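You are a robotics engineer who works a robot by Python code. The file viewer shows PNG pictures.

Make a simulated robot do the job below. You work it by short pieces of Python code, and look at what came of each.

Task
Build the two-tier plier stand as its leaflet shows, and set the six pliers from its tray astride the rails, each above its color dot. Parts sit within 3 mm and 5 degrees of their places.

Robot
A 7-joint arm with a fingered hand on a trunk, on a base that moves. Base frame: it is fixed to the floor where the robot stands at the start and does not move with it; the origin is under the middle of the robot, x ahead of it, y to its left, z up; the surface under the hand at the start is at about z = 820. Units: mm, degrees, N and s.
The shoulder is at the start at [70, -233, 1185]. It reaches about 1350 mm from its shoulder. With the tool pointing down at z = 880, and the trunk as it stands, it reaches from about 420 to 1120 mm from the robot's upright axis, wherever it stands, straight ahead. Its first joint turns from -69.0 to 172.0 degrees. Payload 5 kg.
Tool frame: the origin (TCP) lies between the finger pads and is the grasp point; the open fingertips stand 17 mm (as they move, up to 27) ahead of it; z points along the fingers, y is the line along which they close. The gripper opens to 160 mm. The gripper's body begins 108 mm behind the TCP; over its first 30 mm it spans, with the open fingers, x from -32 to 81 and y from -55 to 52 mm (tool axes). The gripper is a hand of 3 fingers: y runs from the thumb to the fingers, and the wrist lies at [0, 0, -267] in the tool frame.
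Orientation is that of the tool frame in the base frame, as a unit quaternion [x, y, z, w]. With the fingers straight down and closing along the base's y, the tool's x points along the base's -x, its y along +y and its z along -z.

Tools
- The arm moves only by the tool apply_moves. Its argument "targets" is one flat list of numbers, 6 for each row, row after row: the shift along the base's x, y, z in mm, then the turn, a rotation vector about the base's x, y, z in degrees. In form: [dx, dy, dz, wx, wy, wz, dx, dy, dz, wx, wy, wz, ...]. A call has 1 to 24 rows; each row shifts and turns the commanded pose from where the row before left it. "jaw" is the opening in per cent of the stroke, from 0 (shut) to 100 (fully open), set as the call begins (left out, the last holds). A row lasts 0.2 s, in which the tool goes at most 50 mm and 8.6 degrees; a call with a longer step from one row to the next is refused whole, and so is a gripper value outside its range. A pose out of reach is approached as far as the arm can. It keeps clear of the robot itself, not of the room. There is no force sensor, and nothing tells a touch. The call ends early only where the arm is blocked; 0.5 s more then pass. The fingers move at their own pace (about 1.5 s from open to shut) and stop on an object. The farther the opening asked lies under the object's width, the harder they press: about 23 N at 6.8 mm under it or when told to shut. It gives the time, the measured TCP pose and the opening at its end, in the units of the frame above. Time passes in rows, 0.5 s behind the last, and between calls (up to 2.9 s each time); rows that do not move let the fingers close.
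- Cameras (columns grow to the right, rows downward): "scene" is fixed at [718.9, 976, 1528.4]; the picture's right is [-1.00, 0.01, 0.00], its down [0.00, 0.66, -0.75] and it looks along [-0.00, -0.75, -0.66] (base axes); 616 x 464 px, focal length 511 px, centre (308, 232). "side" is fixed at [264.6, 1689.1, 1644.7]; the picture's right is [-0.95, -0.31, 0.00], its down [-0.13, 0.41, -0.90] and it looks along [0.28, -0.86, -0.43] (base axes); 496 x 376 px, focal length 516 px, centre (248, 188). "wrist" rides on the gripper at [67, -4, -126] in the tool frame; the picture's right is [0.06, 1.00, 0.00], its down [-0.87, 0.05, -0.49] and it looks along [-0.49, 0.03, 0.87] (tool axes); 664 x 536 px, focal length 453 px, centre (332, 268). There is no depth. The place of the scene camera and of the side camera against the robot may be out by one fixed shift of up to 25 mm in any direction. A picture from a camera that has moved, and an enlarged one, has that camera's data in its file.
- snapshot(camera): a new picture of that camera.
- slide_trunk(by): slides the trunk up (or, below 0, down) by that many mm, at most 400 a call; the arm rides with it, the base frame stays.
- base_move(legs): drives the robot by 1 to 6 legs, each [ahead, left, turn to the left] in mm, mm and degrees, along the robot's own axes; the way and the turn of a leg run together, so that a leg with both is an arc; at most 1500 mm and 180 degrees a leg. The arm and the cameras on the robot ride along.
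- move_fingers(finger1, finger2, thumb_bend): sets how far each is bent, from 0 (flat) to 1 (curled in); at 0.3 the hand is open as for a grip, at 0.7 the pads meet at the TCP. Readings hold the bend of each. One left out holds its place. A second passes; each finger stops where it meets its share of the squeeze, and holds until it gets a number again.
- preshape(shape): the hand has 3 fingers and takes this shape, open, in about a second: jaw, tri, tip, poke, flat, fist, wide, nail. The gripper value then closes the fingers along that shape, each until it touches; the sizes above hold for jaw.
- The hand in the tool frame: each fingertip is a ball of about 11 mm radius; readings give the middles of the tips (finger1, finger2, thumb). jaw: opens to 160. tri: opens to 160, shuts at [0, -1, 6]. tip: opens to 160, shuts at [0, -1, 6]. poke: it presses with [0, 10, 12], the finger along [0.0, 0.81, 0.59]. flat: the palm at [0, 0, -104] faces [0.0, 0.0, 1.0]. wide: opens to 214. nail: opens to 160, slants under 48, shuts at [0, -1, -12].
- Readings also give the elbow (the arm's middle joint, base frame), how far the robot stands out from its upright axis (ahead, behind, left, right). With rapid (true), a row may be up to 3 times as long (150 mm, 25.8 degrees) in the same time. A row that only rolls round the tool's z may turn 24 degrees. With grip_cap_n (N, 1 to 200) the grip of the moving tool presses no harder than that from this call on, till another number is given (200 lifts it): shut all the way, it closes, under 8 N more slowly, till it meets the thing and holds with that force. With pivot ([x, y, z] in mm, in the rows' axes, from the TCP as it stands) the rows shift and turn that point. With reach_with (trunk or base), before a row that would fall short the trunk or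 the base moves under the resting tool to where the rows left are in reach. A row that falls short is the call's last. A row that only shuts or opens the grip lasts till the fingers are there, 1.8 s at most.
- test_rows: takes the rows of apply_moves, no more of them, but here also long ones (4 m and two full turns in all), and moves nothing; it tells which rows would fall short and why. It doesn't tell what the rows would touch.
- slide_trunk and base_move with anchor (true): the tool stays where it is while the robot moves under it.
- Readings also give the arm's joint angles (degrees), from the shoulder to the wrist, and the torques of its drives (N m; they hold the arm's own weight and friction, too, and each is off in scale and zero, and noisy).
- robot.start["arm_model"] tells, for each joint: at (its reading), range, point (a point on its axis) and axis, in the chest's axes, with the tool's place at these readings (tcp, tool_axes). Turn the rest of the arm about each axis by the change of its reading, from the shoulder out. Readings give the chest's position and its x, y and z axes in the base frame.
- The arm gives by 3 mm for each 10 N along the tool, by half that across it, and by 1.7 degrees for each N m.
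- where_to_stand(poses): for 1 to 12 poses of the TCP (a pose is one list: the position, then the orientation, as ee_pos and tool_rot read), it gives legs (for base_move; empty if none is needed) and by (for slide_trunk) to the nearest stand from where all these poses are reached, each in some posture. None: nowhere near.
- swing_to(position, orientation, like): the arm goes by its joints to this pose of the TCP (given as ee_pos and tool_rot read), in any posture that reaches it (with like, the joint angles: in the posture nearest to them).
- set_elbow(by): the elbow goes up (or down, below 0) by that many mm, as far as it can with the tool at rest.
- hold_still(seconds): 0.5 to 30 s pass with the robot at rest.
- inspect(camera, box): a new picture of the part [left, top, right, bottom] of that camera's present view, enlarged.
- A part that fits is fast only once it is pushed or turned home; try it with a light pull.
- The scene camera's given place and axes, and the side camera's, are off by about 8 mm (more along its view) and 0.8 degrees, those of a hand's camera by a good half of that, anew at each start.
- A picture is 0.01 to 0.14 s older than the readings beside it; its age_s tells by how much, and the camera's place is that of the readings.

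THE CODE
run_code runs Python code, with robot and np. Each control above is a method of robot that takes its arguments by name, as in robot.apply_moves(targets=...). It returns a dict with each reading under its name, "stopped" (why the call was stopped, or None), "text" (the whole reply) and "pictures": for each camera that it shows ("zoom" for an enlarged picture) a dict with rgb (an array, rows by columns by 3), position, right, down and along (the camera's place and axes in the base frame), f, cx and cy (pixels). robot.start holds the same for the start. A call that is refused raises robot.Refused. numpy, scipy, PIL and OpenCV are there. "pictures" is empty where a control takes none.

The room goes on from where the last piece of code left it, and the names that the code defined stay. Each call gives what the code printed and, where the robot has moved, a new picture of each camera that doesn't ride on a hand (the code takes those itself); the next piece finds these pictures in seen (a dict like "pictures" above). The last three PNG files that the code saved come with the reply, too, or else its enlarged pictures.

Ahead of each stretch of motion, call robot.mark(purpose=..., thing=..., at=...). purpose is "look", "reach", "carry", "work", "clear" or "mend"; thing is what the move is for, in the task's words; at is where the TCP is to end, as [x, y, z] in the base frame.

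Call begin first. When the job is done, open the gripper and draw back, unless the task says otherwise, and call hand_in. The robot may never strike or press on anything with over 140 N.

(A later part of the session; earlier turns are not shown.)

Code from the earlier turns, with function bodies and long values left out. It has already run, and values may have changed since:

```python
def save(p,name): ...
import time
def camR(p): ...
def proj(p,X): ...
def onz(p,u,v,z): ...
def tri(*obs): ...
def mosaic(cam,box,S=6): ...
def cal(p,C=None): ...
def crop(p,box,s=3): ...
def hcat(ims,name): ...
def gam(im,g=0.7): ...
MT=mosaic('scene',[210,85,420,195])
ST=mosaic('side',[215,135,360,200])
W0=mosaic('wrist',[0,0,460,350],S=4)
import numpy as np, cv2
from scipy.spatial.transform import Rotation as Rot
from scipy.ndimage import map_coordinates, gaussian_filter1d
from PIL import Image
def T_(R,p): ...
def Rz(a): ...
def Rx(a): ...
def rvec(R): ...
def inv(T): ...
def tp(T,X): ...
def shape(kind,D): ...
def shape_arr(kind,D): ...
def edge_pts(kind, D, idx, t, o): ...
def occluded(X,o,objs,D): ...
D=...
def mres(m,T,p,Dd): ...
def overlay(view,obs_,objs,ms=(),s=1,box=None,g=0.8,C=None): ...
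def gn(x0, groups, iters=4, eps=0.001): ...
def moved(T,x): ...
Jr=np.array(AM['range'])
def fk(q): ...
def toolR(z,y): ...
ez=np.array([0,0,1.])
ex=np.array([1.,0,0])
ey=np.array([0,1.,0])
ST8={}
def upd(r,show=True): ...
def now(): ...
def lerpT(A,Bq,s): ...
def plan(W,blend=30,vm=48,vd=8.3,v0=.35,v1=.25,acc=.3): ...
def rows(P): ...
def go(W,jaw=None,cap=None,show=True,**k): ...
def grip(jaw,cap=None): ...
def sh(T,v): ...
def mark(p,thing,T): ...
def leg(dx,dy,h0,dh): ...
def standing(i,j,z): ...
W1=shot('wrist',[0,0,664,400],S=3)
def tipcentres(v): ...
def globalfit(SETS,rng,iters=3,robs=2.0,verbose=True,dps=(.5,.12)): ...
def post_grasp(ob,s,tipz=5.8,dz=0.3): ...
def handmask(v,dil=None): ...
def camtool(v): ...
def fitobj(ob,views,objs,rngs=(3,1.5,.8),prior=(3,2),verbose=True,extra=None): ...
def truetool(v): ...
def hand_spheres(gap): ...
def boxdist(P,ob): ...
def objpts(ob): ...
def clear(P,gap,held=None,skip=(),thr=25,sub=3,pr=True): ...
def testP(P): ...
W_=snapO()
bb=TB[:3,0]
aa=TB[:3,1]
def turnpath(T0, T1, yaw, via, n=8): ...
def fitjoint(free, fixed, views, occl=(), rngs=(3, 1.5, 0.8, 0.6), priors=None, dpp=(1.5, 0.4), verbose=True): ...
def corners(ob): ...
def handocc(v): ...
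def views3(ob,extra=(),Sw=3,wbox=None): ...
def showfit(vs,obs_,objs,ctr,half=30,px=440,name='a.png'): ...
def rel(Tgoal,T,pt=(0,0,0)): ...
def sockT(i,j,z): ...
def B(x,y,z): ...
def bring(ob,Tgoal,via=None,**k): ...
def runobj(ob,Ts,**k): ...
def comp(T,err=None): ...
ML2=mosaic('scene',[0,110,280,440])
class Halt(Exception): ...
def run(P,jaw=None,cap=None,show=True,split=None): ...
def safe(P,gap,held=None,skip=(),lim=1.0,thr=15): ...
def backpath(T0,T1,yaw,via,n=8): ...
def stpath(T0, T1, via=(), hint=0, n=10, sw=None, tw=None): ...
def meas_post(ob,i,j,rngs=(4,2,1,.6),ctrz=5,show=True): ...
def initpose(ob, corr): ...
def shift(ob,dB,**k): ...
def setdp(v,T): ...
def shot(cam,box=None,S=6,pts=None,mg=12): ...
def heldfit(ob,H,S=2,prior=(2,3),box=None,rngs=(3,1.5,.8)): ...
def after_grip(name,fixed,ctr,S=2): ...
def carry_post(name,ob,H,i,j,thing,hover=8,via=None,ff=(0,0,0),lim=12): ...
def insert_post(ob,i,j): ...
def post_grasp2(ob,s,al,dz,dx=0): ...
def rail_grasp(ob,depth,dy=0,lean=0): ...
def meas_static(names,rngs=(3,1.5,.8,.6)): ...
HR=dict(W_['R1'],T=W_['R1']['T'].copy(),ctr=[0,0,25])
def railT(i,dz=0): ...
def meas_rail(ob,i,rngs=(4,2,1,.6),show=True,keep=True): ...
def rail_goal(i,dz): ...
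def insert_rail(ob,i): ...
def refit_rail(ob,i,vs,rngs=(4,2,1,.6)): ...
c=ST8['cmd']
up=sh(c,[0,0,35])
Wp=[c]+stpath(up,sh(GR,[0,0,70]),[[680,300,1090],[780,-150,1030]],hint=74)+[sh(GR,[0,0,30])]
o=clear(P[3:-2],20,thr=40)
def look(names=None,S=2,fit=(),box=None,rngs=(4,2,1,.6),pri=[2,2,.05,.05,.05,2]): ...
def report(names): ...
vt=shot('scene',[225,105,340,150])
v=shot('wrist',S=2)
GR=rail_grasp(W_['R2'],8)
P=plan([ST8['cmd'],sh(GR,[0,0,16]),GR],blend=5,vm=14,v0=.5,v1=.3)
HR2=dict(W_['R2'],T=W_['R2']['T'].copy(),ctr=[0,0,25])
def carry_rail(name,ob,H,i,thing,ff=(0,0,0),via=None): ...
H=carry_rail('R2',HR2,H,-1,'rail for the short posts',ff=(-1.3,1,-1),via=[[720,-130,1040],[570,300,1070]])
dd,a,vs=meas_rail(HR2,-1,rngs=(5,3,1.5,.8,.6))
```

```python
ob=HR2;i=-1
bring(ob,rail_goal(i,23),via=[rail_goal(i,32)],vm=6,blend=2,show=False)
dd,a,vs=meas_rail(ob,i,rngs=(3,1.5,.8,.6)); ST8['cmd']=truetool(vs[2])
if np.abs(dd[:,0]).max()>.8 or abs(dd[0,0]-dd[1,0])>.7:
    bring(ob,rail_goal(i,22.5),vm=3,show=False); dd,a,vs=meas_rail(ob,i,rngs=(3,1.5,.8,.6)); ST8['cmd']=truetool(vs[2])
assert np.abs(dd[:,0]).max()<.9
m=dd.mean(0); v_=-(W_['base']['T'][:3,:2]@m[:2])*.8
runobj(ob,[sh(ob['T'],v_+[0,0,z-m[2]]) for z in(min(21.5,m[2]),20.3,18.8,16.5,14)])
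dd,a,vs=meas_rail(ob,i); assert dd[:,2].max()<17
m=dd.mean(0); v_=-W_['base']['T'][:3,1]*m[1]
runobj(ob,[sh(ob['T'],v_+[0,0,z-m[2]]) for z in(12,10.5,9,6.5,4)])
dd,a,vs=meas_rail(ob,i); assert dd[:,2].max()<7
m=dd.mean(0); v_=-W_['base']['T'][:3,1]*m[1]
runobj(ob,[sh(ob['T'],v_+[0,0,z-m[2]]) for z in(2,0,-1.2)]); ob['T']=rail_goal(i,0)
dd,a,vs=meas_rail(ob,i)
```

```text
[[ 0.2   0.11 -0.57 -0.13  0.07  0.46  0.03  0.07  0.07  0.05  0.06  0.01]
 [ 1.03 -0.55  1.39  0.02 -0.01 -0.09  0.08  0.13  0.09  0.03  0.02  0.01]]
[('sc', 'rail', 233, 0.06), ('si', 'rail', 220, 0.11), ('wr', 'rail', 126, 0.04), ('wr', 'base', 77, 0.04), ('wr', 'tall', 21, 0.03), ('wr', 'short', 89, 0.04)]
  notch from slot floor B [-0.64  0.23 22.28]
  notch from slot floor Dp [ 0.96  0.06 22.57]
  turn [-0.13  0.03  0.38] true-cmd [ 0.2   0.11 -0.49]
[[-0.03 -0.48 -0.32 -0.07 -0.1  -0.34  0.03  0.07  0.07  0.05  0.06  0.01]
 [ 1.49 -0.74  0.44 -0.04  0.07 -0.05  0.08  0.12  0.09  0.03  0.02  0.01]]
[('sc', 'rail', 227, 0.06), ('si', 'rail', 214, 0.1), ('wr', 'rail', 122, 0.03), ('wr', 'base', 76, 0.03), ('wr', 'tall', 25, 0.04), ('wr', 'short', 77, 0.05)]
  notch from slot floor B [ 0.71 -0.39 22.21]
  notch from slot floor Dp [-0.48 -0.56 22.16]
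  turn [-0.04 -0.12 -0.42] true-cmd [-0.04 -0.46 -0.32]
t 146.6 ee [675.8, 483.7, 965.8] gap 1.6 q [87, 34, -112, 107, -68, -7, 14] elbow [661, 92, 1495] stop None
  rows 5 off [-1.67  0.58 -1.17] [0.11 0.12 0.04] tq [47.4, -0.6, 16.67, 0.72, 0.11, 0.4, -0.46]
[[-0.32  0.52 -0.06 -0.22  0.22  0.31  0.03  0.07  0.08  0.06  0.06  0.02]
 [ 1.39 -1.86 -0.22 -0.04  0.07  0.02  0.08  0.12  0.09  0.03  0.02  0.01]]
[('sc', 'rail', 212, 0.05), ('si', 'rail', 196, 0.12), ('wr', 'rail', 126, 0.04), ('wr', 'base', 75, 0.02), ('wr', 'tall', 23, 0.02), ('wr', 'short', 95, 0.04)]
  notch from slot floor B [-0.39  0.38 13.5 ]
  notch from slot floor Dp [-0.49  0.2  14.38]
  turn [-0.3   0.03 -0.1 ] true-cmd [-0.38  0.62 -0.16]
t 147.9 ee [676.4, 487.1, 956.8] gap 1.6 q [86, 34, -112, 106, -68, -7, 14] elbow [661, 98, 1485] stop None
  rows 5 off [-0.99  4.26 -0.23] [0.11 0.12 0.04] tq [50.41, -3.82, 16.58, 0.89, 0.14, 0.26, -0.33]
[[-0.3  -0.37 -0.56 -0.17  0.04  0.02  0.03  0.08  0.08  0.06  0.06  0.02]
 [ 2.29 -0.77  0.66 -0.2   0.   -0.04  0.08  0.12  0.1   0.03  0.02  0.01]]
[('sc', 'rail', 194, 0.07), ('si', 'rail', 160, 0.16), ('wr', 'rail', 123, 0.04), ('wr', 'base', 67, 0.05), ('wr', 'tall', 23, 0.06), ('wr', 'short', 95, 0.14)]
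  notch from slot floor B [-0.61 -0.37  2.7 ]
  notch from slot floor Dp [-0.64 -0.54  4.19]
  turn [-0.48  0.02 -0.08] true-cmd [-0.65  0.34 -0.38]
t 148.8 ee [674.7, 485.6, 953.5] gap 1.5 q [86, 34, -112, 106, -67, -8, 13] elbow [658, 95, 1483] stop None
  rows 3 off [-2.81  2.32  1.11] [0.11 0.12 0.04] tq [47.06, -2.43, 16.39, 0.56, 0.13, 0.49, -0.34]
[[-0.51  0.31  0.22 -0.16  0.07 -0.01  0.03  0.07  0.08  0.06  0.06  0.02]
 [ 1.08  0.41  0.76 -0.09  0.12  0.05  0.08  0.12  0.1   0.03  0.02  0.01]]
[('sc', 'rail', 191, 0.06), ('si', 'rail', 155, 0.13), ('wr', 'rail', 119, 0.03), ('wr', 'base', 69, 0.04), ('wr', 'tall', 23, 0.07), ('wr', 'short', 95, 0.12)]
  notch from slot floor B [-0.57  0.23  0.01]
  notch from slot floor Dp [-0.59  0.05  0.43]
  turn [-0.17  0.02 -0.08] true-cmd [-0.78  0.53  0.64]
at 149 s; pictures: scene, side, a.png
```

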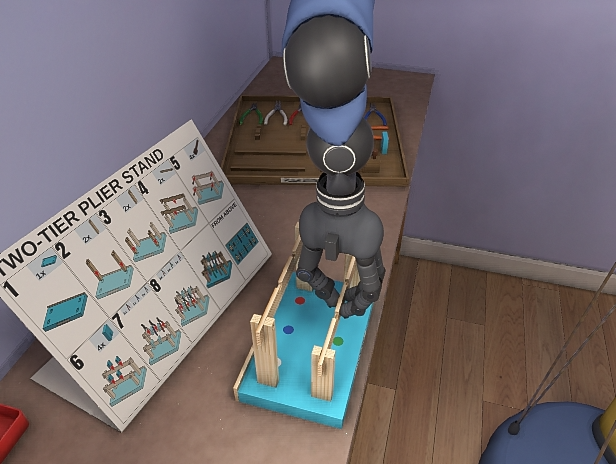

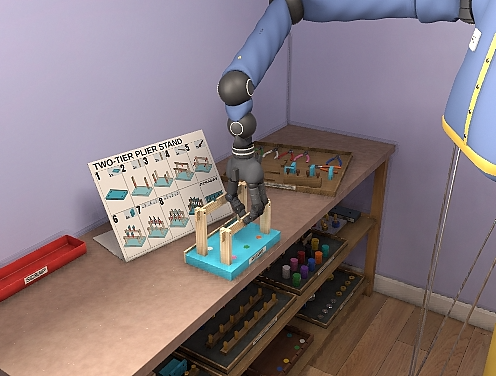

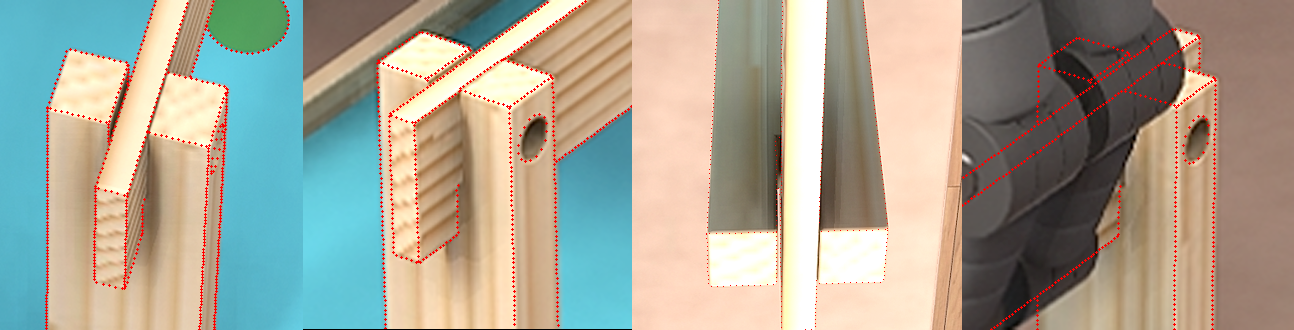

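```python
W_['R2']=dict(kind='rail',T=rail_goal(-1,0),ctr=[0,0,15])
def pegpose(i,j,out=0,roll=0):
    L=D['L1'] if i>0 else D['L2']; return T_(toolR(bb,-aa)@Rz(roll),B(i*42-15-14-out,j*99.7,L-23.6-9.8))
K3={'p1':T_(toolR(-ez,ey),[685,-40,882]),'p4':T_(toolR(-ez,ey),[572,-38,882]),'p1up':T_(toolR(-ez,ey),[685,-40,960]),'FLo':pegpose(-1,1,55),'FRo':pegpose(-1,-1,55),'BL':pegpose(1,1),'BR':pegpose(1,-1)}
print(robot.where_to_stand(poses=[list(map(float,np.r_[T[:3,3],Rot.from_matrix(T[:3,:3]).as_quat()])) for T in K3.values()])['text'])
def ikfix(Tc,q,q3,it=25):
    q=np.array(q,float); q[2]=q3; idx=[0,1,3,4,5,6]
    for k in range(it):
        T,ps,ax=fk(q); e=np.r_[(Tc[:3,3]-T[:3,3])/300,Rot.from_matrix(Tc[:3,:3]@T[:3,:3].T).as_rotvec()]
        if np.abs(e).max()<1e-3: return q,True,ps
        J=np.r_[np.cross(ax,T[:3,3]-ps).T/300,ax.T][:,idx]
        dq=J.T@np.linalg.solve(J@J.T+1e-3*np.eye(6),e); dq*=min(1,.5/np.abs(dq).max()); q[idx]+=np.degrees(dq)
    return q,False,ps
def marg(q): return np.minimum(q-Jr[:,0],Jr[:,1]-q)[:6].min()
def evalstand(stand,K,q3s=(-115,-90)):
    x,y,h,z=stand; Tw=T_(Rz(h),[x,y,z])@T_(np.eye(3),[4,-6,0]); row=[]
    for k,T in K.items():
        bs=(-99,None,None)
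        for q3 in q3s:
            q,ok,ps=ikfix(inv(Tw)@T,[80,70,q3,80,-60,0,0] if k[0]=='p' else [60,35,q3,95,-10,-60,-100],q3)
            if ok and q[3]>15 and marg(q)>bs[0]: bs=(marg(q),q,tp(Tw,ps[3]))
        row.append(bs)
    return row
t=time.time(); R_=[]
for x in(-300,-200,-100,0):
    for y in(450,550,650,750):
        for h in(-45,-20,5):
            for z in(1300,1500):
                row=evalstand((x,y,h,z),{k:K3[k] for k in('p1','FLo','FRo')}); R_.append((min(r[0] for r in row),(x,y,h,z),[round(r[0]) for r in row]))
R_.sort(key=lambda a:-a[0]); print(time.time()-t)
for r in R_[:12]: print(r[1:])
for k,r in zip(K3,evalstand(R_[0][1],K3)): print(k,round(r[0]),np.round(r[1]) if r[1] is not None else None,r[2])
hcat([gam(crop(MT,[660,360,840,470],4)['rgb'],.6),gam(crop(W1,[1200,980,1400,1170],3)['rgb'],.6)],'a.png')
```

```text
legs: []
by: 0.0
3.6778347492218018
((0, 650, -45, 1500), [17, 22, 25])
((0, 550, -45, 1500), [19, 15, 23])
((0, 650, -45, 1300), [11, 16, 17])
((0, 550, -45, 1300), [14, 11, 15])
((0, 450, -45, 1500), [19, 8, 23])
((-300, 550, 5, 1300), [7, 10, 7])
((-200, 550, -20, 1300), [8, 10, 6])
((-300, 450, 5, 1300), [9, 10, 5])
((0, 750, -45, 1300), [5, 16, 20])
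((-100, 550, -45, 1300), [7, 5, 16])
((-200, 450, -20, 1300), [10, 6, 5])
((0, 450, -45, 1300), [16, 4, 17])
p1 17 [  80.   -0. -115.   38.  -67.   13.   -2.] [ 298.79   71.91 1394.66]
p4 21 [  84.   15. -115.   66.  -63.    5.    9.] [ 188.07  -32.08 1429.6 ]
p1up 15 [  87.    2. -115.   46.  -69.   15.    2.] [ 285.26   44.88 1454.86]
FLo 22 [   9.   -1.  -90.   92.   61.   -9. -268.] [-24.86 401.78 947.48]
FRo 25 [  18.   17.  -90.  104.   59.  -14. -258.] [-87.71 220.18 982.14]
BL 16 [  22.   -7.  -90.   83.   59.  -19. -259.] [104.36 366.35 989.06]
BR 29 [  30.   10.  -90.   95.   55.  -23. -249.] [  35.65  189.51 1018.84]
at 149 s; pictures: scene, side, a.png
```

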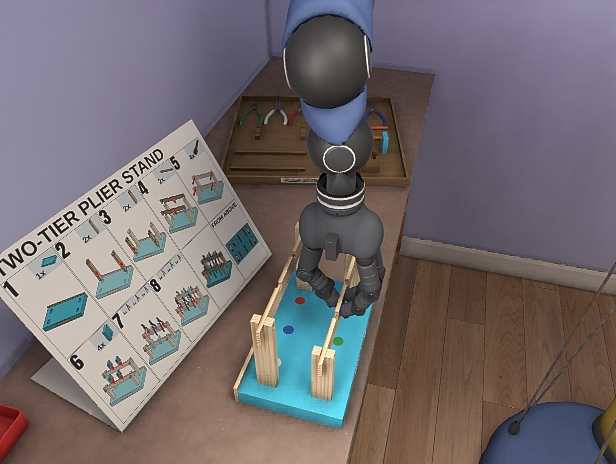

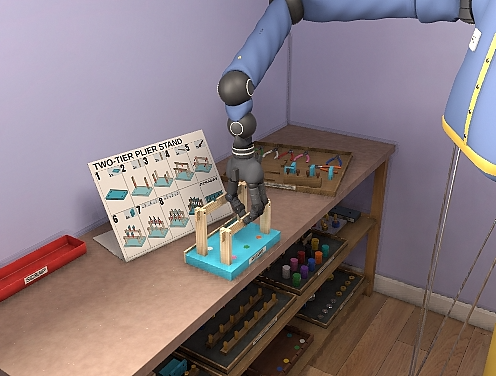

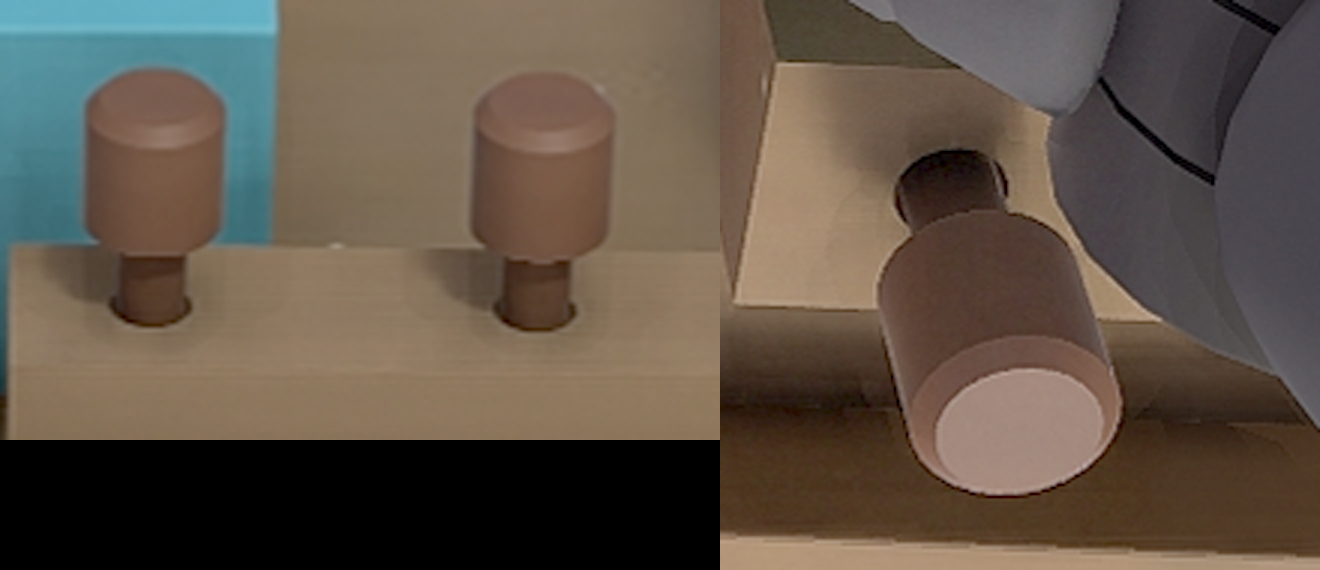

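```python
c=ST8['cmd']
for nm,(i,j) in dict(BL=(1,1),BR=(1,-1),FL=(-1,1),FR=(-1,-1)).items():
  for ydir,roll in((ey,0),(-ex,0),(-ey,0),(ex,0)):
    pk=T_(toolR(-ez,ydir),[650,-40,882]); tgt=pegpose(i,j,55)
    a_=stpath(sh(c,[0,0,60]),sh(pk,[0,0,80]),hint=0,n=3); r1=ST8['roll']
    b_=stpath(sh(pk,[0,0,80]),sh(tgt,-bb*20+ez*20),[[560,250,1020]],hint=0,n=10); r2=ST8['roll']
    W=a_+[pk]+b_+[tgt,pegpose(i,j)]
    R=rows([c]+W); r=robot.test_rows(targets=[float(x) for a in R for x in a]); print(nm,ydir,round(r1),round(r2),r['text'].split('\n')[0][:230])
save(crop(ML2,[0,0,10,10],1),'a.png')
```

```text
BL [0. 1. 0.] 73 -164 would fall short: row 11, 12, 13, 14, 15, 16, 17, 18 (row 11: joint 3, 5 at its end (1 is at the shoulder); short by 32.0 mm and 10.0 degrees; another posture of the arm reaches the last pose; with reach_with the robot looks for a
BL [-1. -0. -0.] -17 -74 would fall short: row 11, 12, 13, 14, 15, 16, 17, 18 (row 11: joint 3, 5 at its end (1 is at the shoulder); short by 31.0 mm and 6.0 degrees; another posture of the arm reaches the last pose; with reach_with the robot looks for a 
BL [-0. -1. -0.] -107 16 would fall short: row 11, 12, 13, 14, 15, 16, 17, 18 (row 11: joint 3, 5 at its end (1 is at the shoulder); short by 32.0 mm and 5.0 degrees; another posture of the arm reaches the last pose; with reach_with the robot looks for a 
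BL [1. 0. 0.] 163 106 would fall short: row 9, 10, 11, 12, 13, 14, 15, 16, 17, 18 (row 9: joint 7 at its end (1 is at the shoulder); short by 41.0 mm and 9.0 degrees; another posture of the arm reaches the last pose; with reach_with the robot looks for
BR [0. 1. 0.] 73 -164 would fall short: row 11, 12, 13, 14, 15, 16, 17, 18 (row 11: joint 3, 5 at its end (1 is at the shoulder); short by 22.0 mm and 9.0 degrees; another posture of the arm reaches the last pose; with reach_with the robot looks for a 
BR [-1. -0. -0.] -17 -74 would fall short: row 11, 12, 13, 14, 15, 16, 17, 18 (row 11: joint 3, 5 at its end (1 is at the shoulder); short by 22.0 mm and 6.0 degrees; another posture of the arm reaches the last pose; with reach_with the robot looks for a 
BR [-0. -1. -0.] -107 16 would fall short: row 11, 12, 13, 14, 15, 16, 17, 18 (row 11: joint 3, 5 at its end (1 is at the shoulder); short by 22.0 mm and 5.0 degrees; another posture of the arm reaches the last pose; with reach_with the robot looks for a 
BR [1. 0. 0.] 163 106 would fall short: row 9, 10, 11, 12, 13 (row 9: joint 7 at its end (1 is at the shoulder); short by 30.0 mm and 8.0 degrees; another posture of the arm reaches the last pose; with reach_with the robot looks for a place from which 
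FL [0. 1. 0.] 73 -164 would fall short: row 11, 12, 13, 14, 15, 16, 17, 18 (row 11: joint 3, 5 at its end (1 is at the shoulder); short by 43.0 mm and 13.0 degrees; another posture of the arm reaches the last pose; with reach_with the robot looks for a
FL [-1. -0. -0.] -17 -74 would fall short: row 11, 12, 13, 14, 15, 16, 17, 18 (row 11: joint 3, 5 at its end (1 is at the shoulder); short by 43.0 mm and 8.0 degrees; another posture of the arm reaches the last pose; with reach_with the robot looks for a 
FL [-0. -1. -0.] -107 16 would fall short: row 11, 12, 13, 14, 15, 16, 17, 18 (row 11: joint 3, 5 at its end (1 is at the shoulder); short by 43.0 mm and 7.0 degrees; another posture of the arm reaches the last pose; with reach_with the robot looks for a 
FL [1. 0. 0.] 163 106 would fall short: row 9, 10, 11, 12, 13, 14, 15, 16, 17, 18 (row 9: joint 7 at its end (1 is at the shoulder); short by 42.0 mm and 9.0 degrees; another posture of the arm reaches the last pose; with reach_with the robot looks for
FR [0. 1. 0.] 73 -164 would fall short: row 11, 12, 13, 14, 15, 16, 17, 18 (row 11: joint 3, 5 at its end (1 is at the shoulder); short by 31.0 mm and 12.0 degrees; another posture of the arm reaches the last pose; with reach_with the robot looks for a
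FR [-1. -0. -0.] -17 -74 would fall short: row 11, 12, 13, 14, 15, 16, 17, 18 (row 11: joint 3, 5 at its end (1 is at the shoulder); short by 31.0 mm and 8.0 degrees; another posture of the arm reaches the last pose; with reach_with the robot looks for a 
FR [-0. -1. -0.] -107 16 would fall short: row 11, 12, 13, 14, 15, 16, 17, 18 (row 11: joint 3, 5 at its end (1 is at the shoulder); short by 31.0 mm and 6.0 degrees; another posture of the arm reaches the last pose; with reach_with the robot looks for a 
FR [1. 0. 0.] 163 106 would fall short: row 9, 10, 11, 12, 13 (row 9: joint 7 at its end (1 is at the shoulder); short by 32.0 mm and 8.0 degrees; another posture of the arm reaches the last pose; with reach_with the robot looks for a place from which
at 149 s; pictures: scene, side, a.png
```

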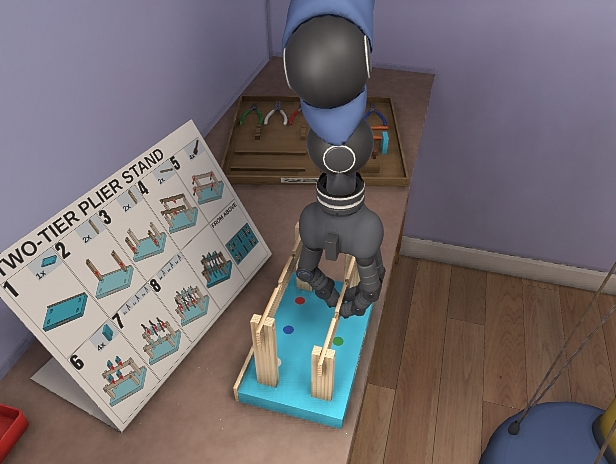

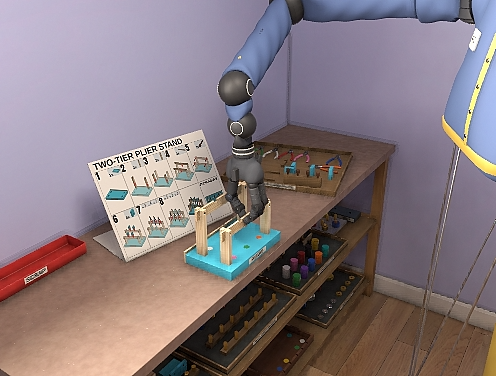

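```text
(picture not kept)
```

```python
def manifold(T,stand,q0,steps=60):
    x,y,h,z=stand; Tw=T_(Rz(h),[x,y,z])@T_(np.eye(3),[4,-6,0]); Tc=inv(Tw)@T; out=[]
    def fix(q):
        for k in range(40):
            Tq,ps,ax=fk(q); e=np.r_[(Tc[:3,3]-Tq[:3,3])/300,Rot.from_matrix(Tc[:3,:3]@Tq[:3,:3].T).as_rotvec()]
            J=np.r_[np.cross(ax,Tq[:3,3]-ps).T/300,ax.T]
            if np.abs(e).max()<1e-3: break
            dq=np.linalg.pinv(J)@e; q=q+np.degrees(dq*min(1,.4/np.abs(dq).max()))
        return q,J,ps
    q00,J,ps=fix(np.array(q0,float))
    for sg in(1,-1):
        q=q00.copy(); d=None; o=[]
        for s in range(steps):
            q,J,ps=fix(q); n=np.linalg.svd(J)[2][-1]; n*=sg*np.sign(n[0]) if d is None else np.sign(n@d); d=n
            o.append((marg(q),q.copy(),tp(Tw,ps[3]))); q=q+n*20
            if marg(q)<-40: break
        out=o[::-1]+out if sg==1 else out+o[1:]
    return out
cur=(-9,451,15.1,1495)
for nm,T in(('FLo',pegpose(-1,1,50)),('BL',pegpose(1,1)),('FRo',pegpose(-1,-1,50))):
    print(nm)
    for m,q,e in manifold(T,cur,[-8,-12,-36,104,68,-8,60],14):
        if m>-25: print('  ',round(m),np.round(q).astype(int),np.round(e).astype(int),'r',round(np.hypot(e[0]+9,e[1]-451)))
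for nm,(i,j) in dict(BL=(1,1),BR=(1,-1),FL=(-1,1),FR=(-1,-1)).items():
    pk=T_(toolR(-ez,-ex),[650,-40,882]); tgt=pegpose(i,j,55)
    a_=stpath(sh(c,[0,0,60]),sh(pk,[0,0,80]),hint=0,n=3)
    m1=T_(toolR(aa,-bb)@Rz(90),[600,250,1060])
    b_=stpath(sh(pk,[0,0,80]),m1,hint=0,n=5)+stpath(m1,sh(tgt,-bb*20+ez*20),hint=0,n=6)
    W=a_+[pk]+b_+[tgt,pegpose(i,j)]
    R=rows([c]+W); r=robot.test_rows(targets=[float(x) for a in R for x in a]); print(nm,r['text'].split('\n')[0][:170])
```

```text
FLo
   -19 [ 12   3 -71  91 103 -12  86] [248 278 950] r 310
   -7 [  4   0 -60  93  91  -4  85] [173 289 938] r 244
   4 [ -3  -5 -50  95  80   4  82] [ 98 315 939] r 173
   12 [ -9 -11 -40  97  68  11  79] [ 29 355 953] r 104
   4 [-15 -19 -30  98  55  17  74] [-30 404 978] r 52
   -3 [-19 -26 -22  99  41  22  68] [ -74  459 1014] r 65
   -11 [-23 -34 -13 100  27  25  62] [-101  517 1057] r 113
   -20 [-24 -43  -4 101  13  27  55] [-110  574 1104] r 159
BL
   -23 [ 28  11 -78  89 107 -30  87] [ 395  244 1006] r 454
   -12 [ 20   8 -66  91  96 -21  86] [330 248 975] r 395
   -2 [ 12   4 -54  93  86 -13  85] [259 268 952] r 325
   9 [  6  -2 -43  94  75  -5  81] [189 303 942] r 247
   14 [  0  -9 -33  96  63   2  77] [123 351 945] r 166
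   6 [ -5 -17 -23  97  51   8  72] [ 68 409 962] r 88
   -2 [ -8 -25 -13  99  38  12  66] [ 26 472 991] r 41
   -11 [ -9 -34  -4  99  25  15  59] [   1  535 1031] r 85
   -19 [ -9 -42   6 100  12  17  53] [  -7  596 1077] r 145
FRo
   -18 [  1  21 -69 110 102  -8  87] [191  86 961] r 416
   -6 [ -7  17 -57 112  90  -3  86] [110 100 952] r 371
   6 [-15  11 -46 113  78   2  85] [ 29 131 952] r 322
   19 [-21   4 -36 114  65   7  82] [-45 180 962] r 273
   18 [-27  -5 -26 115  52  10  79] [-108  243  981] r 230
   9 [-31 -14 -17 116  38  14  75] [-153  317 1010] r 197
   -1 [-33 -24  -9 116  24  16  70] [-178  397 1045] r 178
   -10 [-34 -33   0 116  10  17  66] [-182  478 1084] r 175
   -20 [-33 -43  10 117  -4  17  61] [-166  552 1123] r 186
BL every row is in reach
BR every row is in reach
FL every row is in reach
FR every row is in reach
at 149 s; pictures: scene, side
```

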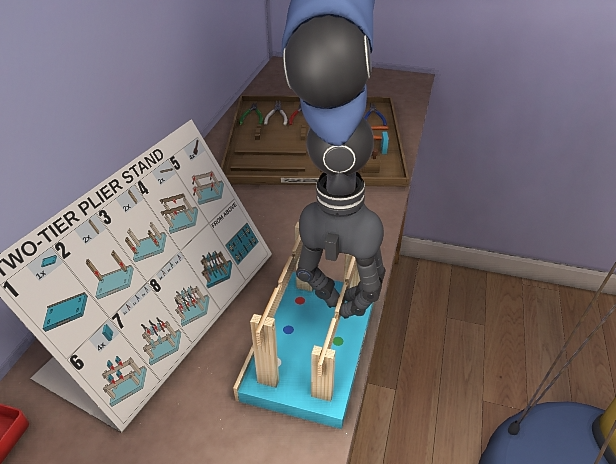

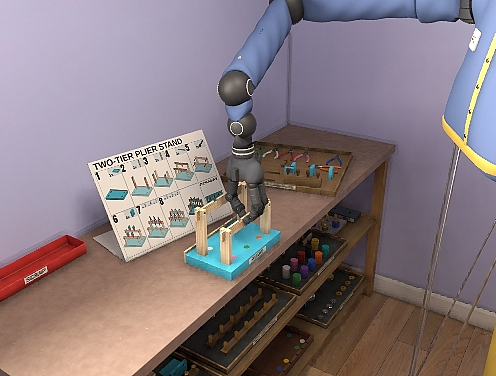

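```python
def bestlow(T,stand,rmin=290):
    o=[(m,q,e) for m,q,e in manifold(T,stand,[0,0,-60,100,68,-8,60],10) if np.hypot(e[0]-stand[0],e[1]-stand[1])>rmin]
    return max(o,key=lambda a:a[0]) if o else (-99,None,None)
for stand in [(-9,451,-35,1500),(-9,451,-60,1500),(-60,560,-35,1500),(-20,600,-45,1500),(-120,520,-25,1500),(-150,480,-30,1500),(-100,580,-25,1500),(-200,500,-10,1500),(-100,560,-45,1500),(-100,560,-35,1540)]:
    a=[bestlow(pegpose(*ij),stand) for ij in((-1,1,55),(-1,1,0),(1,1,0),(-1,-1,55))]
    pk=evalstand(stand,{k:K3[k] for k in('p1','p4','p1up')})
    print(stand,[round(x[0]) for x in a],[round(x[0]) for x in pk],'q4',[None if x[1] is None else round(x[1][3]) for x in pk],a[0][1].round() if a[0][1] is not None else None)
save(crop(ML2,[0,0,10,10],1),'a.png')
```

```text
(-9, 451, -35, 1500) [-22, -16, -2, 8] [21, 21, 18] q4 [71, 89, 76] [  30.  -25. -130.   67.  106.  -45.  100.]
(-9, 451, -60, 1500) [-10, -23, -15, 11] [1, 14, 2] q4 [36, 71, 51] [-53. -33. -37.  79. -28.  16.  26.]
(-60, 560, -35, 1500) [1, 5, 10, 25] [19, 21, 16] q4 [49, 74, 56] [  24.  -10. -105.   78.   83.  -25.  101.]
(-20, 600, -45, 1500) [4, 8, 9, 32] [17, 21, 15] q4 [40, 68, 48] [  23.   -8. -110.   84.   80.  -23.  100.]
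(-120, 520, -25, 1500) [-1, 4, 9, 20] [20, 22, 17] q4 [50, 75, 57] [ 27. -12. -99.  71.  85. -28. 103.]
(-150, 480, -30, 1500) [-2, 1, -1, 13] [17, 21, 15] q4 [36, 68, 45] [  32.  -22. -113.   58.   86.  -40.  113.]
(-100, 580, -25, 1500) [8, 11, 15, 32] [20, 22, 17] q4 [49, 73, 55] [ 19.  -5. -87.  81.  76. -18.  98.]
(-200, 500, -10, 1500) [6, 11, 13, 26] [20, 23, 17] q4 [48, 74, 54] [ 24.  -8. -77.  68.  78. -20. 102.]
(-100, 560, -45, 1500) [2, 4, 0, 26] [-99, 19, -99] q4 [None, 56, None] [  31.  -20. -120.   69.   82.  -37.  112.]
(-100, 560, -35, 1540) [5, 8, 6, 27] [18, 22, 16] q4 [27, 63, 40] [  24.  -13. -105.   68.   79.  -25.  109.]
at 149 s; pictures: a.png
```

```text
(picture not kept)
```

```python
def low(T,stand,rmin=285):
    x,y,h,z=stand; Tw=T_(Rz(h),[x,y,z])@T_(np.eye(3),[4,-6,0]); bs=(-99,None,None); q=np.array([10,0,-80,90,70,-10,90.])
    for q3 in(-105,-90,-75,-60,-45):
        q1,ok,ps=ikfix(inv(Tw)@T,q,q3)
        if not ok: continue
        q=q1; e=tp(Tw,ps[3])
        if np.hypot(e[0]-x,e[1]-y)>rmin and marg(q)>bs[0]: bs=(marg(q),q,e)
    return bs
t=time.time(); R_=[]
for x in(-300,-240,-180,-120,-60):
    for y in(520,580,640,700):
        for h in(-30,-15,0,15):
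            for z in(1400,1500):
                st_=(x,y,h,z); pk=evalstand(st_,{'p1':K3['p1']},q3s=(-115,))[0]
                if pk[0]<10 or pk[1][3]<28: continue
                a=low(pegpose(-1,1,55),st_); R_.append((min(a[0],pk[0]),st_,round(a[0]),round(pk[0]),round(pk[1][3]),a[1],a[2]))
R_.sort(key=lambda a:-a[0]); print(time.time()-t)
for r in R_[:10]: print(r[1:5],np.round(r[5]),np.round(r[6]))
save(crop(ML2,[0,0,10,10],1),'a.png')
```

```text
1.7482097148895264
((-120, 700, 0, 1500), 22, 23, 54) [ -0.   9. -45. 100.  62.  -8.  90.] [-22. 399. 943.]
((-60, 700, 0, 1500), 22, 24, 66) [ -6.   9. -45. 105.  62.  -4.  87.] [-20. 397. 944.]
((-60, 700, -15, 1500), 23, 22, 54) [  2.   8. -60.  99.  61.  -7.  90.] [-23. 401. 942.]
((-180, 700, 0, 1500), 23, 21, 36) [  6.   9. -45.  94.  61. -10.  93.] [-26. 404. 948.]
((-120, 700, -15, 1500), 23, 19, 36) [  8.   6. -60.  94.  61. -10.  93.] [-27. 404. 948.]
((-60, 700, -30, 1500), 23, 17, 31) [ 10.   4. -75.  94.  61. -11.  93.] [-26. 403. 949.]
((-60, 700, 0, 1400), 21, 16, 71) [ -5.   9. -45. 116.  63. -11.  76.] [ -9. 404. 842.]
((-60, 700, -15, 1400), 21, 16, 61) [  4.   7. -60. 110.  63. -14.  79.] [ -8. 402. 843.]
((-120, 700, 0, 1400), 20, 16, 60) [  2.   9. -45. 111.  64. -14.  80.] [ -6. 400. 844.]
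((-180, 640, 0, 1400), 21, 16, 55) [  7.   3. -45. 102.  63. -14.  80.] [-11. 404. 848.]
at 149 s; pictures: a.png
```

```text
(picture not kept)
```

```python
src=r'''
def rim(z,r,n1z,n=16,slope=None):
    E=[]
    for i in range(n):
        t=2*np.pi*i/n; rad=np.array([np.cos(t),np.sin(t),0]); tg=np.array([-np.sin(t),np.cos(t),0]); m=rad*r+[0,0,z]; l=r*np.pi/n
        a=[np.array([0,0,1.])*s[1]+rad*s[0] for s in n1z]; a=[x/np.linalg.norm(x) for x in a]
        E.append((m-tg*l,m+tg*l,a[0],a[1],4))
    return E
def peg_shape(D):
    # z: from the head toward the tip, 0 at the shoulder
    R,hl,r,sl,ch,tl,tr=D['gR'],D['ghl'],D['gr'],D['gsl'],D['gch'],D['gtl'],D['gtr'];E=[]
    for s in(-1,1):
        E+=[([0,0,-hl+ch],[0,0,0],[s,0,0],[R,R,0],3),([0,0,0],[0,0,sl-tl],[s,0,0],[r,r,0],3)]
    E+=rim(0,R,[(0,1),(1,0)])+rim(-hl+ch,R,[(1,-1),(1,0)])+rim(-hl,R-ch,[(1,-1),(0,-1)])+rim(sl,tr,[(0,1),(tl,r-tr)],10)+rim(sl-tl,r,[(1,0),(tl,r-tr)],10)
    k=.68
    return E,[([-R*k,-R*k,-hl+.3],[R*k,R*k,-.1]),([-R*.93,-R*.3,-hl+ch],[R*.93,R*.3,-.1]),([-R*.3,-R*.93,-hl+ch],[R*.3,R*.93,-.1]),([-r*k,-r*k,-1],[r*k,r*k,sl-tl])]
_shape0=globals().get('_shape0',shape)
def shape(kind,D): return peg_shape(D) if kind=='peg' else _shape0(kind,D)
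_edge0=globals().get('_edge0',edge_pts)
def edge_pts(kind,D,idx,t,o):
    if kind!='peg': return _edge0(kind,D,idx,t,o)
    (p0,p1,n1,n2,cv),B_=shape_arr(kind,D); p0,p1,n1,n2,cv=p0[idx],p1[idx],n1[idx],n2[idx],cv[idx]
    X=p0+(p1-p0)*t[:,None]; tg=(p1-p0); tg=tg/np.linalg.norm(tg,axis=1)[:,None]
    v=o-X; v/=np.linalg.norm(v,axis=1)[:,None]; m=np.cross(tg,v); m/=np.linalg.norm(m,axis=1)[:,None]+1e-9
    cyl=cv==3; a=(n1*v).sum(1); b=(n2*v).sum(1)
    Xa=np.where(cyl[:,None],X+m*(n1[:,0]*n2[:,0])[:,None],X)
    crease=(a>0)&(b>0)&~cyl; vis=cyl|((a>0)^(b>0))
    return Xa,tg,vis,crease,Xa,m*0
'''
exec(src); open('lib5.py','a').write(src)
import inspect as _i
# let measure() sample the new edge classes
msrc=r'''
def measure(view,ob,objs,rng=2.0,step=2.0,C=None,mask=None,minG=2.0):
    p=cal(view,C); o=np.array(p['position']); T=ob['T']; ol=tp(inv(T),o)
    (p0,p1,n1,n2,cv),B_=shape_arr(ob['kind'],D)
    idx=[];ts=[]
    for i,l in enumerate(np.linalg.norm(p1-p0,axis=1)):
        if cv[i] in(2,4): idx+=[i];ts+=[.5]
        elif cv[i]==1:
            n=max(2,int(min(l/step,8+l/(3*step)))); idx+=[i]*n; ts+=list(np.linspace(1.4/l,1-1.4/l,n))
        elif cv[i]==3:
            n=max(2,int(l/1.3)); idx+=[i]*n; ts+=list(np.linspace(1./l,1-1./l,n))
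    idx=np.array(idx);ts=np.array(ts)
    Xa,tg,vis,cr,X,m=edge_pts(ob['kind'],D,idx,ts,ol)
    Xw=tp(T,Xa); ok=vis&~occluded(tp(T,X+0.1*m*(cv[idx]==1)[:,None]),o,objs,D)
    if 'keep' in ob: ok&=ob['keep'](X)
    if view.get('hs') is not None:
        S=view['hs']; d=o-Xw; L=np.linalg.norm(d,axis=1); d/=L[:,None]; w=S[None,:,:3]-Xw[:,None,:]; al=(w*d[:,None,:]).sum(2)
        ok&=~(((np.linalg.norm(w-al[...,None]*d[:,None,:],axis=2)<S[None,:,3])&(al>0)&(al<L[:,None]-25)).any(1))
    dep=(Xw-o)@camR(p)[:,2]; ok&=dep>30
    uv=proj(p,Xw); t2=proj(p,Xw+0.5*tg@T[:3,:3].T)-uv; tl=np.linalg.norm(t2,axis=1); sc=p['f']/np.maximum(dep,1); ok&=tl>0.5*sc*0.2
    t2/=tl[:,None]+1e-9; nn=np.stack([-t2[:,1],t2[:,0]],1)
    H,W=view['rgb'].shape[:2]; mg=rng*sc+6
    ok&=(uv[:,0]>mg)&(uv[:,0]<W-mg)&(uv[:,1]>mg)&(uv[:,1]<H-mg)
    k=np.where(ok)[0]
    if len(k)==0: return None
    if 'fimg' not in view: view['fimg']=view['rgb'].astype(np.float32)
    im=view['fimg']; Rp=int(np.ceil((rng*sc[k]).max()))+4; s=np.arange(-Rp,Rp+.01,.5)
    al=np.linspace(-1,1,5)[None,None,:]*(np.minimum(0.6*sc[k],tl[k]*2*0.6))[:,None,None]
    U=uv[k,0,None,None]+nn[k,0,None,None]*s[None,:,None]+t2[k,0,None,None]*al-.5
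    V=uv[k,1,None,None]+nn[k,1,None,None]*s[None,:,None]+t2[k,1,None,None]*al-.5
    prof=np.stack([map_coordinates(im[...,c],[V,U],order=1,mode='nearest').mean(2) for c in range(3)],-1)
    g=gaussian_filter1d(prof,2.0,axis=1,order=1)*2; G=np.linalg.norm(g,axis=2)
    Gw=G*np.exp(-0.5*(s[None]/(rng*sc[k])[:,None]/0.9)**2)*(np.abs(s[None])<=(rng*sc[k])[:,None]+1)
    pk=np.zeros_like(G,bool); pk[:,1:-1]=(G[:,1:-1]>=G[:,:-2])&(G[:,1:-1]>G[:,2:])
    j=np.clip((Gw*pk).argmax(1),1,len(s)-2); ar=np.arange(len(k))
    a,b,c=G[ar,j-1],G[ar,j],G[ar,j+1]; off=s[j]+.5*np.clip(.5*(a-c)/(a-2*b+c-1e-9),-1,1)
    good=pk[ar,j]&(b>minG)
    q=uv[k]+nn[k]*off[:,None]
    if mask is None: mask=view.get('mask')
    if mask is not None and not ob.get('nomask'): good&=~mask[np.clip(q[:,1].astype(int),0,H-1),np.clip(q[:,0].astype(int),0,W-1)]
    k2=k[good]
    if len(k2)==0: return None
    sig=np.hypot(0.35/sc[k2],0.06)*np.where(cr[k2],2.0,1.0)*np.where(cv[idx[k2]]==2,1.5,1)*np.clip(8/b[good],1,2.5)
    return dict(view=view,ob=ob,idx=idx[k2],t=ts[k2],q=q[good],n=nn[k2],sc=sc[k2],sig=sig)
def fitdims(obs_,views,keys,occl=(),rngs=(2,1,.6),prior=(2,2,2,.5,.5,.01),dsig=1.):
    T0=[o['T'].copy() for o in obs_]; n=6*len(obs_); d0=np.array([D[k] for k in keys]); x=np.r_[np.zeros(n),d0]
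    for rg in rngs:
        G=[]
        for v in views:
            p=cal(v)
            for i,o in enumerate(obs_):
                m=measure(v,o,list(obs_)+list(occl),rng=rg)
                if m is None: continue
                def f(x,m=m,p=p,i=i): return mres(m,moved(T0[i],x[6*i:6*i+6]),p,dict(D,**dict(zip(keys,x[n:]))))/m['sig']
                G.append((f,list(range(6*i,6*i+6))+list(range(n,len(x))),max(2,3*rg)))
        G.append((lambda x:np.r_[x[:n]/np.tile(prior,len(obs_)),(x[n:]-d0)/dsig],list(range(len(x))),0))
        x,Cv=gn(x,G,4); D.update({k:float(a) for k,a in zip(keys,x[n:])})
        for i,o in enumerate(obs_): o['T']=moved(T0[i],x[6*i:6*i+6])
    print(x[:n].reshape(-1,6),{k:(round(D[k],2),round(float(np.sqrt(Cv[n+j,n+j])),2)) for j,k in enumerate(keys)})
'''
exec(msrc); open('lib5.py','a').write(msrc)
D.update(gR=6.9,ghl=15.5,gr=3.4,gsl=42.,gch=1.5,gtl=3.,gtr=2.2)
mt=cal(MT); top=tri((mt,698,386),(cal(W0),1488,449),(cal(ST),438,201))[0]; print(top)
print('holder top',tri((mt,663,422),(cal(W1),1200+(777-720)/3,980+62/3)),tri((mt,662,453),(cal(W1),1200+(735-720)/3,980+303/3)),onz(mt,1021,426,858.5))
pegs=[]
for k,uv in enumerate([(698,386),(795.5,387),(893,388),(990,389)]):
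    p_=onz(mt,*uv,top[2]); pegs.append(dict(kind='peg',T=T_(Rx(180),p_-ez*D['ghl']),keep=lambda X:X[:,2]<8,ctr=[0,0,0]))
fitdims(pegs,[MT,ST,W0,W1],['gR','ghl','gr','gch'])
for g in pegs: print(g['T'][:3,3],g['T'][:3,2])
hcat([overlay(MT,pegs,pegs,s=2,box=[660,360,1030,470]),overlay(W1,pegs,pegs,s=1.5,box=[1200,1000,1400,1160])],'a.png')
```

```text
[684.56 -39.43 883.15]
holder top (array([697.93, -50.41, 859.8 ]), [0.0, 0.0]) (array([698.49, -28.41, 859.66]), [0.2, 0.2]) [555.62 -49.48 858.5 ]
[[-0.42  0.23  2.49 -0.22  0.32  0.  ]
 [-0.3   0.37  2.47 -0.42  0.12  0.  ]
 [-0.3   0.51  2.47 -0.18  0.2  -0.  ]
 [-0.45  0.57  2.44 -0.08  0.17  0.  ]] {'gR': (6.9, 0.01), 'ghl': (14.02, 0.13), 'gr': (3.37, 0.02), 'gch': (1.52, 0.16)}
[684.33 -39.48 870.14] [-0.01 -0.   -1.  ]
[646.48 -38.6  870.12] [-0.   -0.01 -1.  ]
[608.55 -37.72 870.12] [-0. -0. -1.]
[570.72 -36.93 870.09] [-0. -0. -1.]
at 149 s; pictures: a.png
```

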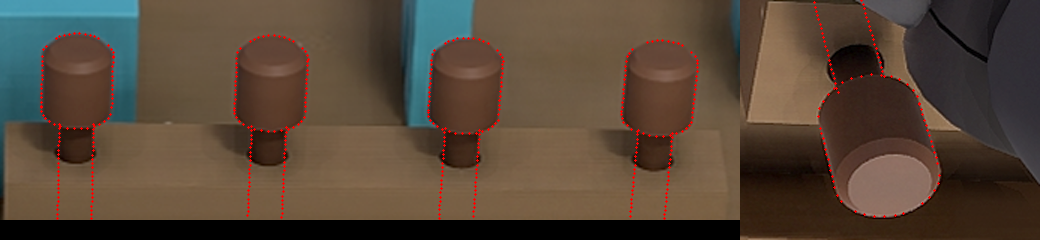

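```python
D['gsl']=43.
for k,g in enumerate(pegs): g['T']=T_(Rx(180),g['T'][:3,3]); W_['g%d'%k]=g
W_['holder']=dict(kind=None,boxes=[([-70.5,-11,0],[70.5,11,33.2])],T=T_(Rz(-1.3),[627.5,-38.2,826.5]))
def peg_grasp(g,ydir,up=9.3): 
    R=toolR(-ez,ydir); return T_(R,g['T'][:3,3]+ez*up-R@np.array([0,3.6,5.9]))
yt=Rz(-1.3)@ey
GP=peg_grasp(W_['g3'],yt)
c=ST8['cmd']; up=sh(c,[0,0,35])
Wp=[c]+stpath(up,sh(GP,[0,0,75]),[[600,330,1060],[570,0,1010]],hint=74); print(ST8['roll'])
P=plan(Wp,blend=15); safe(P,15,lim=1.5); o=clear(P[3:],15,thr=40); assert min([v[0] for v in o.values()]+[99])>12
mark('clear','rail for the short posts',up)
run([c,c]+P[1:3],jaw=9.5,show=False)
mark('reach','peg',GP)
run(P[2:])
x,y,h=ST8['r']['robot x, y, heading']; L=leg(-90-x,715-y,h,2-h); print(L)
r=upd(robot.base_move(legs=[L],anchor=True)); print(r['robot x, y, heading'],r['stands out'],r['trunk travel left (down, up)']); ST8['cmd']=now()
vs2=meas_static(['A','C','B','Dp','R1','R2']); report(['A','C','B','Dp','R1','R2'])
r=robot.snapshot(camera='wrist'); save(r['pictures']['wrist'],'a.png')
```

```text
73.85474798813284
clear 16 {'R1': (11.1, 0.0, [0, -56, -54]), 'R2': (4.4, 0.0, [-15, 18, 6])}
every row is in reach
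clear 13 {'R2': (33.6, 0.0, [0, -20, 5]), 'Dp': (38.4, 0.7, [0, -20, 5])}
t 154.0 ee [567.7, -39.0, 959.2] gap 15.1 q [83, 92, -110, 119, -66, -13, 41] elbow [276, -296, 1498] stop None
  rows 14 off [-2.94  1.52 -1.09] [-0.   -0.    0.04] tq [14.45, 3.84, 14.97, -0.22, 0.05, 0.52, -0.43]
[-40.969196750041, 273.5060712746956, -13.1]
t 159.9 ee [566.3, -40.3, 958.9] gap 15.1 q [83, 77, -105, 83, -68, 0, 10] elbow [167, -48, 1486] stop None
[-87.1, 713.9, 1.7] [684.0, 280.0, 280.0, 855.0] [-907.0, 33.0]
[[-0.   -0.   -0.   -0.    0.    0.    0.03  0.04  0.02  0.01  0.01  0.02]]
[('sc', 'base', 358, 0.06), ('si', 'base', 333, 0.07)]
A from its place (back,left,up): [-0.04  0.09  0.06] turn [ 0.02 -0.    0.29]
C from its place (back,left,up): [-0.11  0.71  0.24] turn [-0.73 -0.17  1.76]
B from its place (back,left,up): [-0.16  0.01  0.14] turn [ 0.03  0.04 -0.09]
Dp from its place (back,left,up): [-0.23  0.19  0.17] turn [-0.06  0.06  0.07]
R1 from its place (back,left,up): [-0.22  0.32  0.43] turn [-0.04 -0.12  0.14]
R2 from its place (back,left,up): [-0.59  0.14  0.41] turn [-0.05 -0.16 -0.01]
at 160 s; pictures: scene, side, a.png
```

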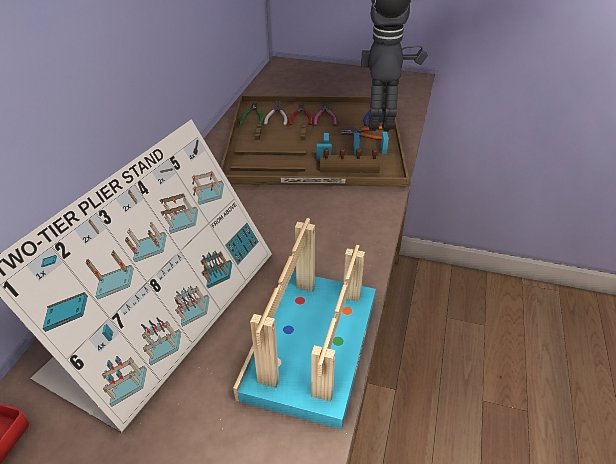

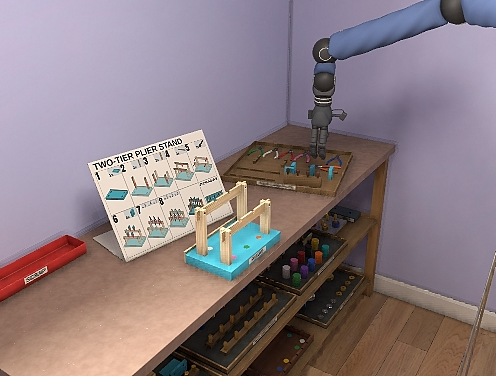

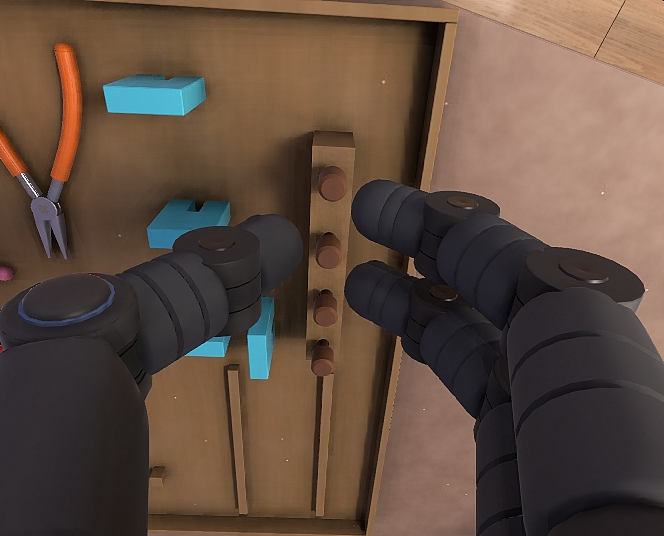

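```python
def shot(cam,box=None,S=6,pts=None,mg=12):
    if pts is not None:
        p=robot.snapshot(camera=cam)['pictures'][cam]; p['cam']=cam; u=proj(cal(p),np.array(pts)); box=np.r_[u.min(0)-mg,u.max(0)+mg]
    if box is None: box=[0,0,664,536]
    v=mosaic(cam,box,S); v['Ttool']=camtool(robot.snapshot(camera='wrist')['pictures']['wrist']); v['tips']=np.array(ST8['r']['fingertips'])
    c=ST8['cmd']; Tt=lerpT(c,v['Ttool'],.25) if np.linalg.norm(c[:3,3]-v['Ttool'][:3,3])<6 else v['Ttool']
    if cam=='wrist': setdp(v,Tt)
    t_=v['tips']; S_,nf=hand_spheres((t_[0,1]+t_[1,1])/2-t_[2,1]-23)
    S_=S_[:nf] if cam=='wrist' else S_
    v['hs']=np.c_[tp(Tt,S_[:,:3]),S_[:,3]+.5]
    return handmask(v)
def hand_spheres(gap):
    y=gap/2+11; S=[]
    def chain(x,P,Rr):
        for i in range(len(P)-1):
            for s in np.linspace(0,1,7): S.append([x,*(np.array(P[i])*(1-s)+np.array(P[i+1])*s),Rr[i]*(1-s)+Rr[i+1]*s])
    k=(y-32.4)
    for x in(-15,15): chain(x,[(y,6),(48+k*.82,-14),(59+k*.6,-54),(36,-107)],[11,12,13.5,13.5])
    chain(0,[(-y-1,5),(-44-k*.89,-17),(-64-k*.63,-53),(-37,-106)],[11,12,14,15])
    nf=len(S)
    for x in(-15,15):
        for yy in(-35,-12,12,35):
            for z in(-124,-147): S.append([x,yy,z,20])
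    for z in(-131,-141,-151): S.append([-41,0,z,8])
    S+= [[50,-2,-135,10],[67,-4,-132,18],[60,-2,-150,12],[0,0,-180,32],[0,0,-205,32],[0,0,-235,35],[0,0,-267,44]]
    return np.array(S,float),nf
for k in range(4): W_['g%d'%k]['nomask']=True
v=look(S=3); WP=v
GP=peg_grasp(W_['g3'],yt)
P=plan([ST8['cmd'],sh(GP,[0,0,25]),GP],blend=8,vm=22,v1=.25); safe(P,15,lim=.5)
run(P)
v=look(S=3,rngs=(3,1.5,.8,.6)); print('peg in tool',tp(inv(ST8['cmd']),W_['g3']['T'][:3,3]),ST8['r']['fingertips'])
Image.fromarray(overlay(v,[o for o in W_.values() if o['kind']],list(W_.values()),s=.8,box=[500,400,1500,1200])).save('a.png')
```

```text
[[ 0.93 -0.12  1.13 -0.04  0.03  0.03  0.1   0.11  0.08  0.03  0.03  0.01]]
[('wr', 'div', 23, 0.04), ('wr', 'div', 104, 0.08), ('wr', 'div', 83, 0.07), ('wr', 'div', 120, 0.1), ('wr', 'peg', 35, 0.05), ('wr', 'peg', 34, 0.05), ('wr', 'peg', 34, 0.06), ('wr', 'peg', 34, 0.09)]
true-cmd [0.94 0.4  0.63] [-0.11  0.2  -0.01]
clear 6 {'g3': (3.5, 5.0, [15, 18, 6]), 'g2': (9.8, 6.0, [-15, 18, 6]), 'holder': (9.0, 6.0, [-15, 18, 6])}
every row is in reach
t 161.5 ee [569.3, -41.6, 886.2] gap 15.1 q [76, 74, -105, 79, -62, 1, 9] elbow [191, -38, 1452] stop None
  rows 6 off [-1.34 -1.08  0.91] [ 0.    0.   -0.19] tq [29.88, 10.32, 16.78, -2.42, 0.18, 0.62, -0.41]
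[[ 0.48  0.22  0.63  0.03  0.15 -0.09  0.06  0.06  0.06  0.02  0.02  0.01]]
[('wr', 'div', 83, 0.05), ('wr', 'div', 119, 0.05), ('wr', 'div', 20, 0.04), ('wr', 'div', 118, 0.08), ('wr', 'peg', 40, 0.03), ('wr', 'peg', 38, 0.02), ('wr', 'peg', 33, 0.05), ('wr', 'peg', 34, 0.07)]
true-cmd [-0.53 -0.16  1.42] [-0.1   0.05 -0.19]
peg in tool [-0.53  3.8  16.61] [[14.7, 18.8, 5.9], [-14.8, 17.4, 6.2], [0.1, -18.8, 4.8]]
at 161 s; pictures: scene, side, a.png
```

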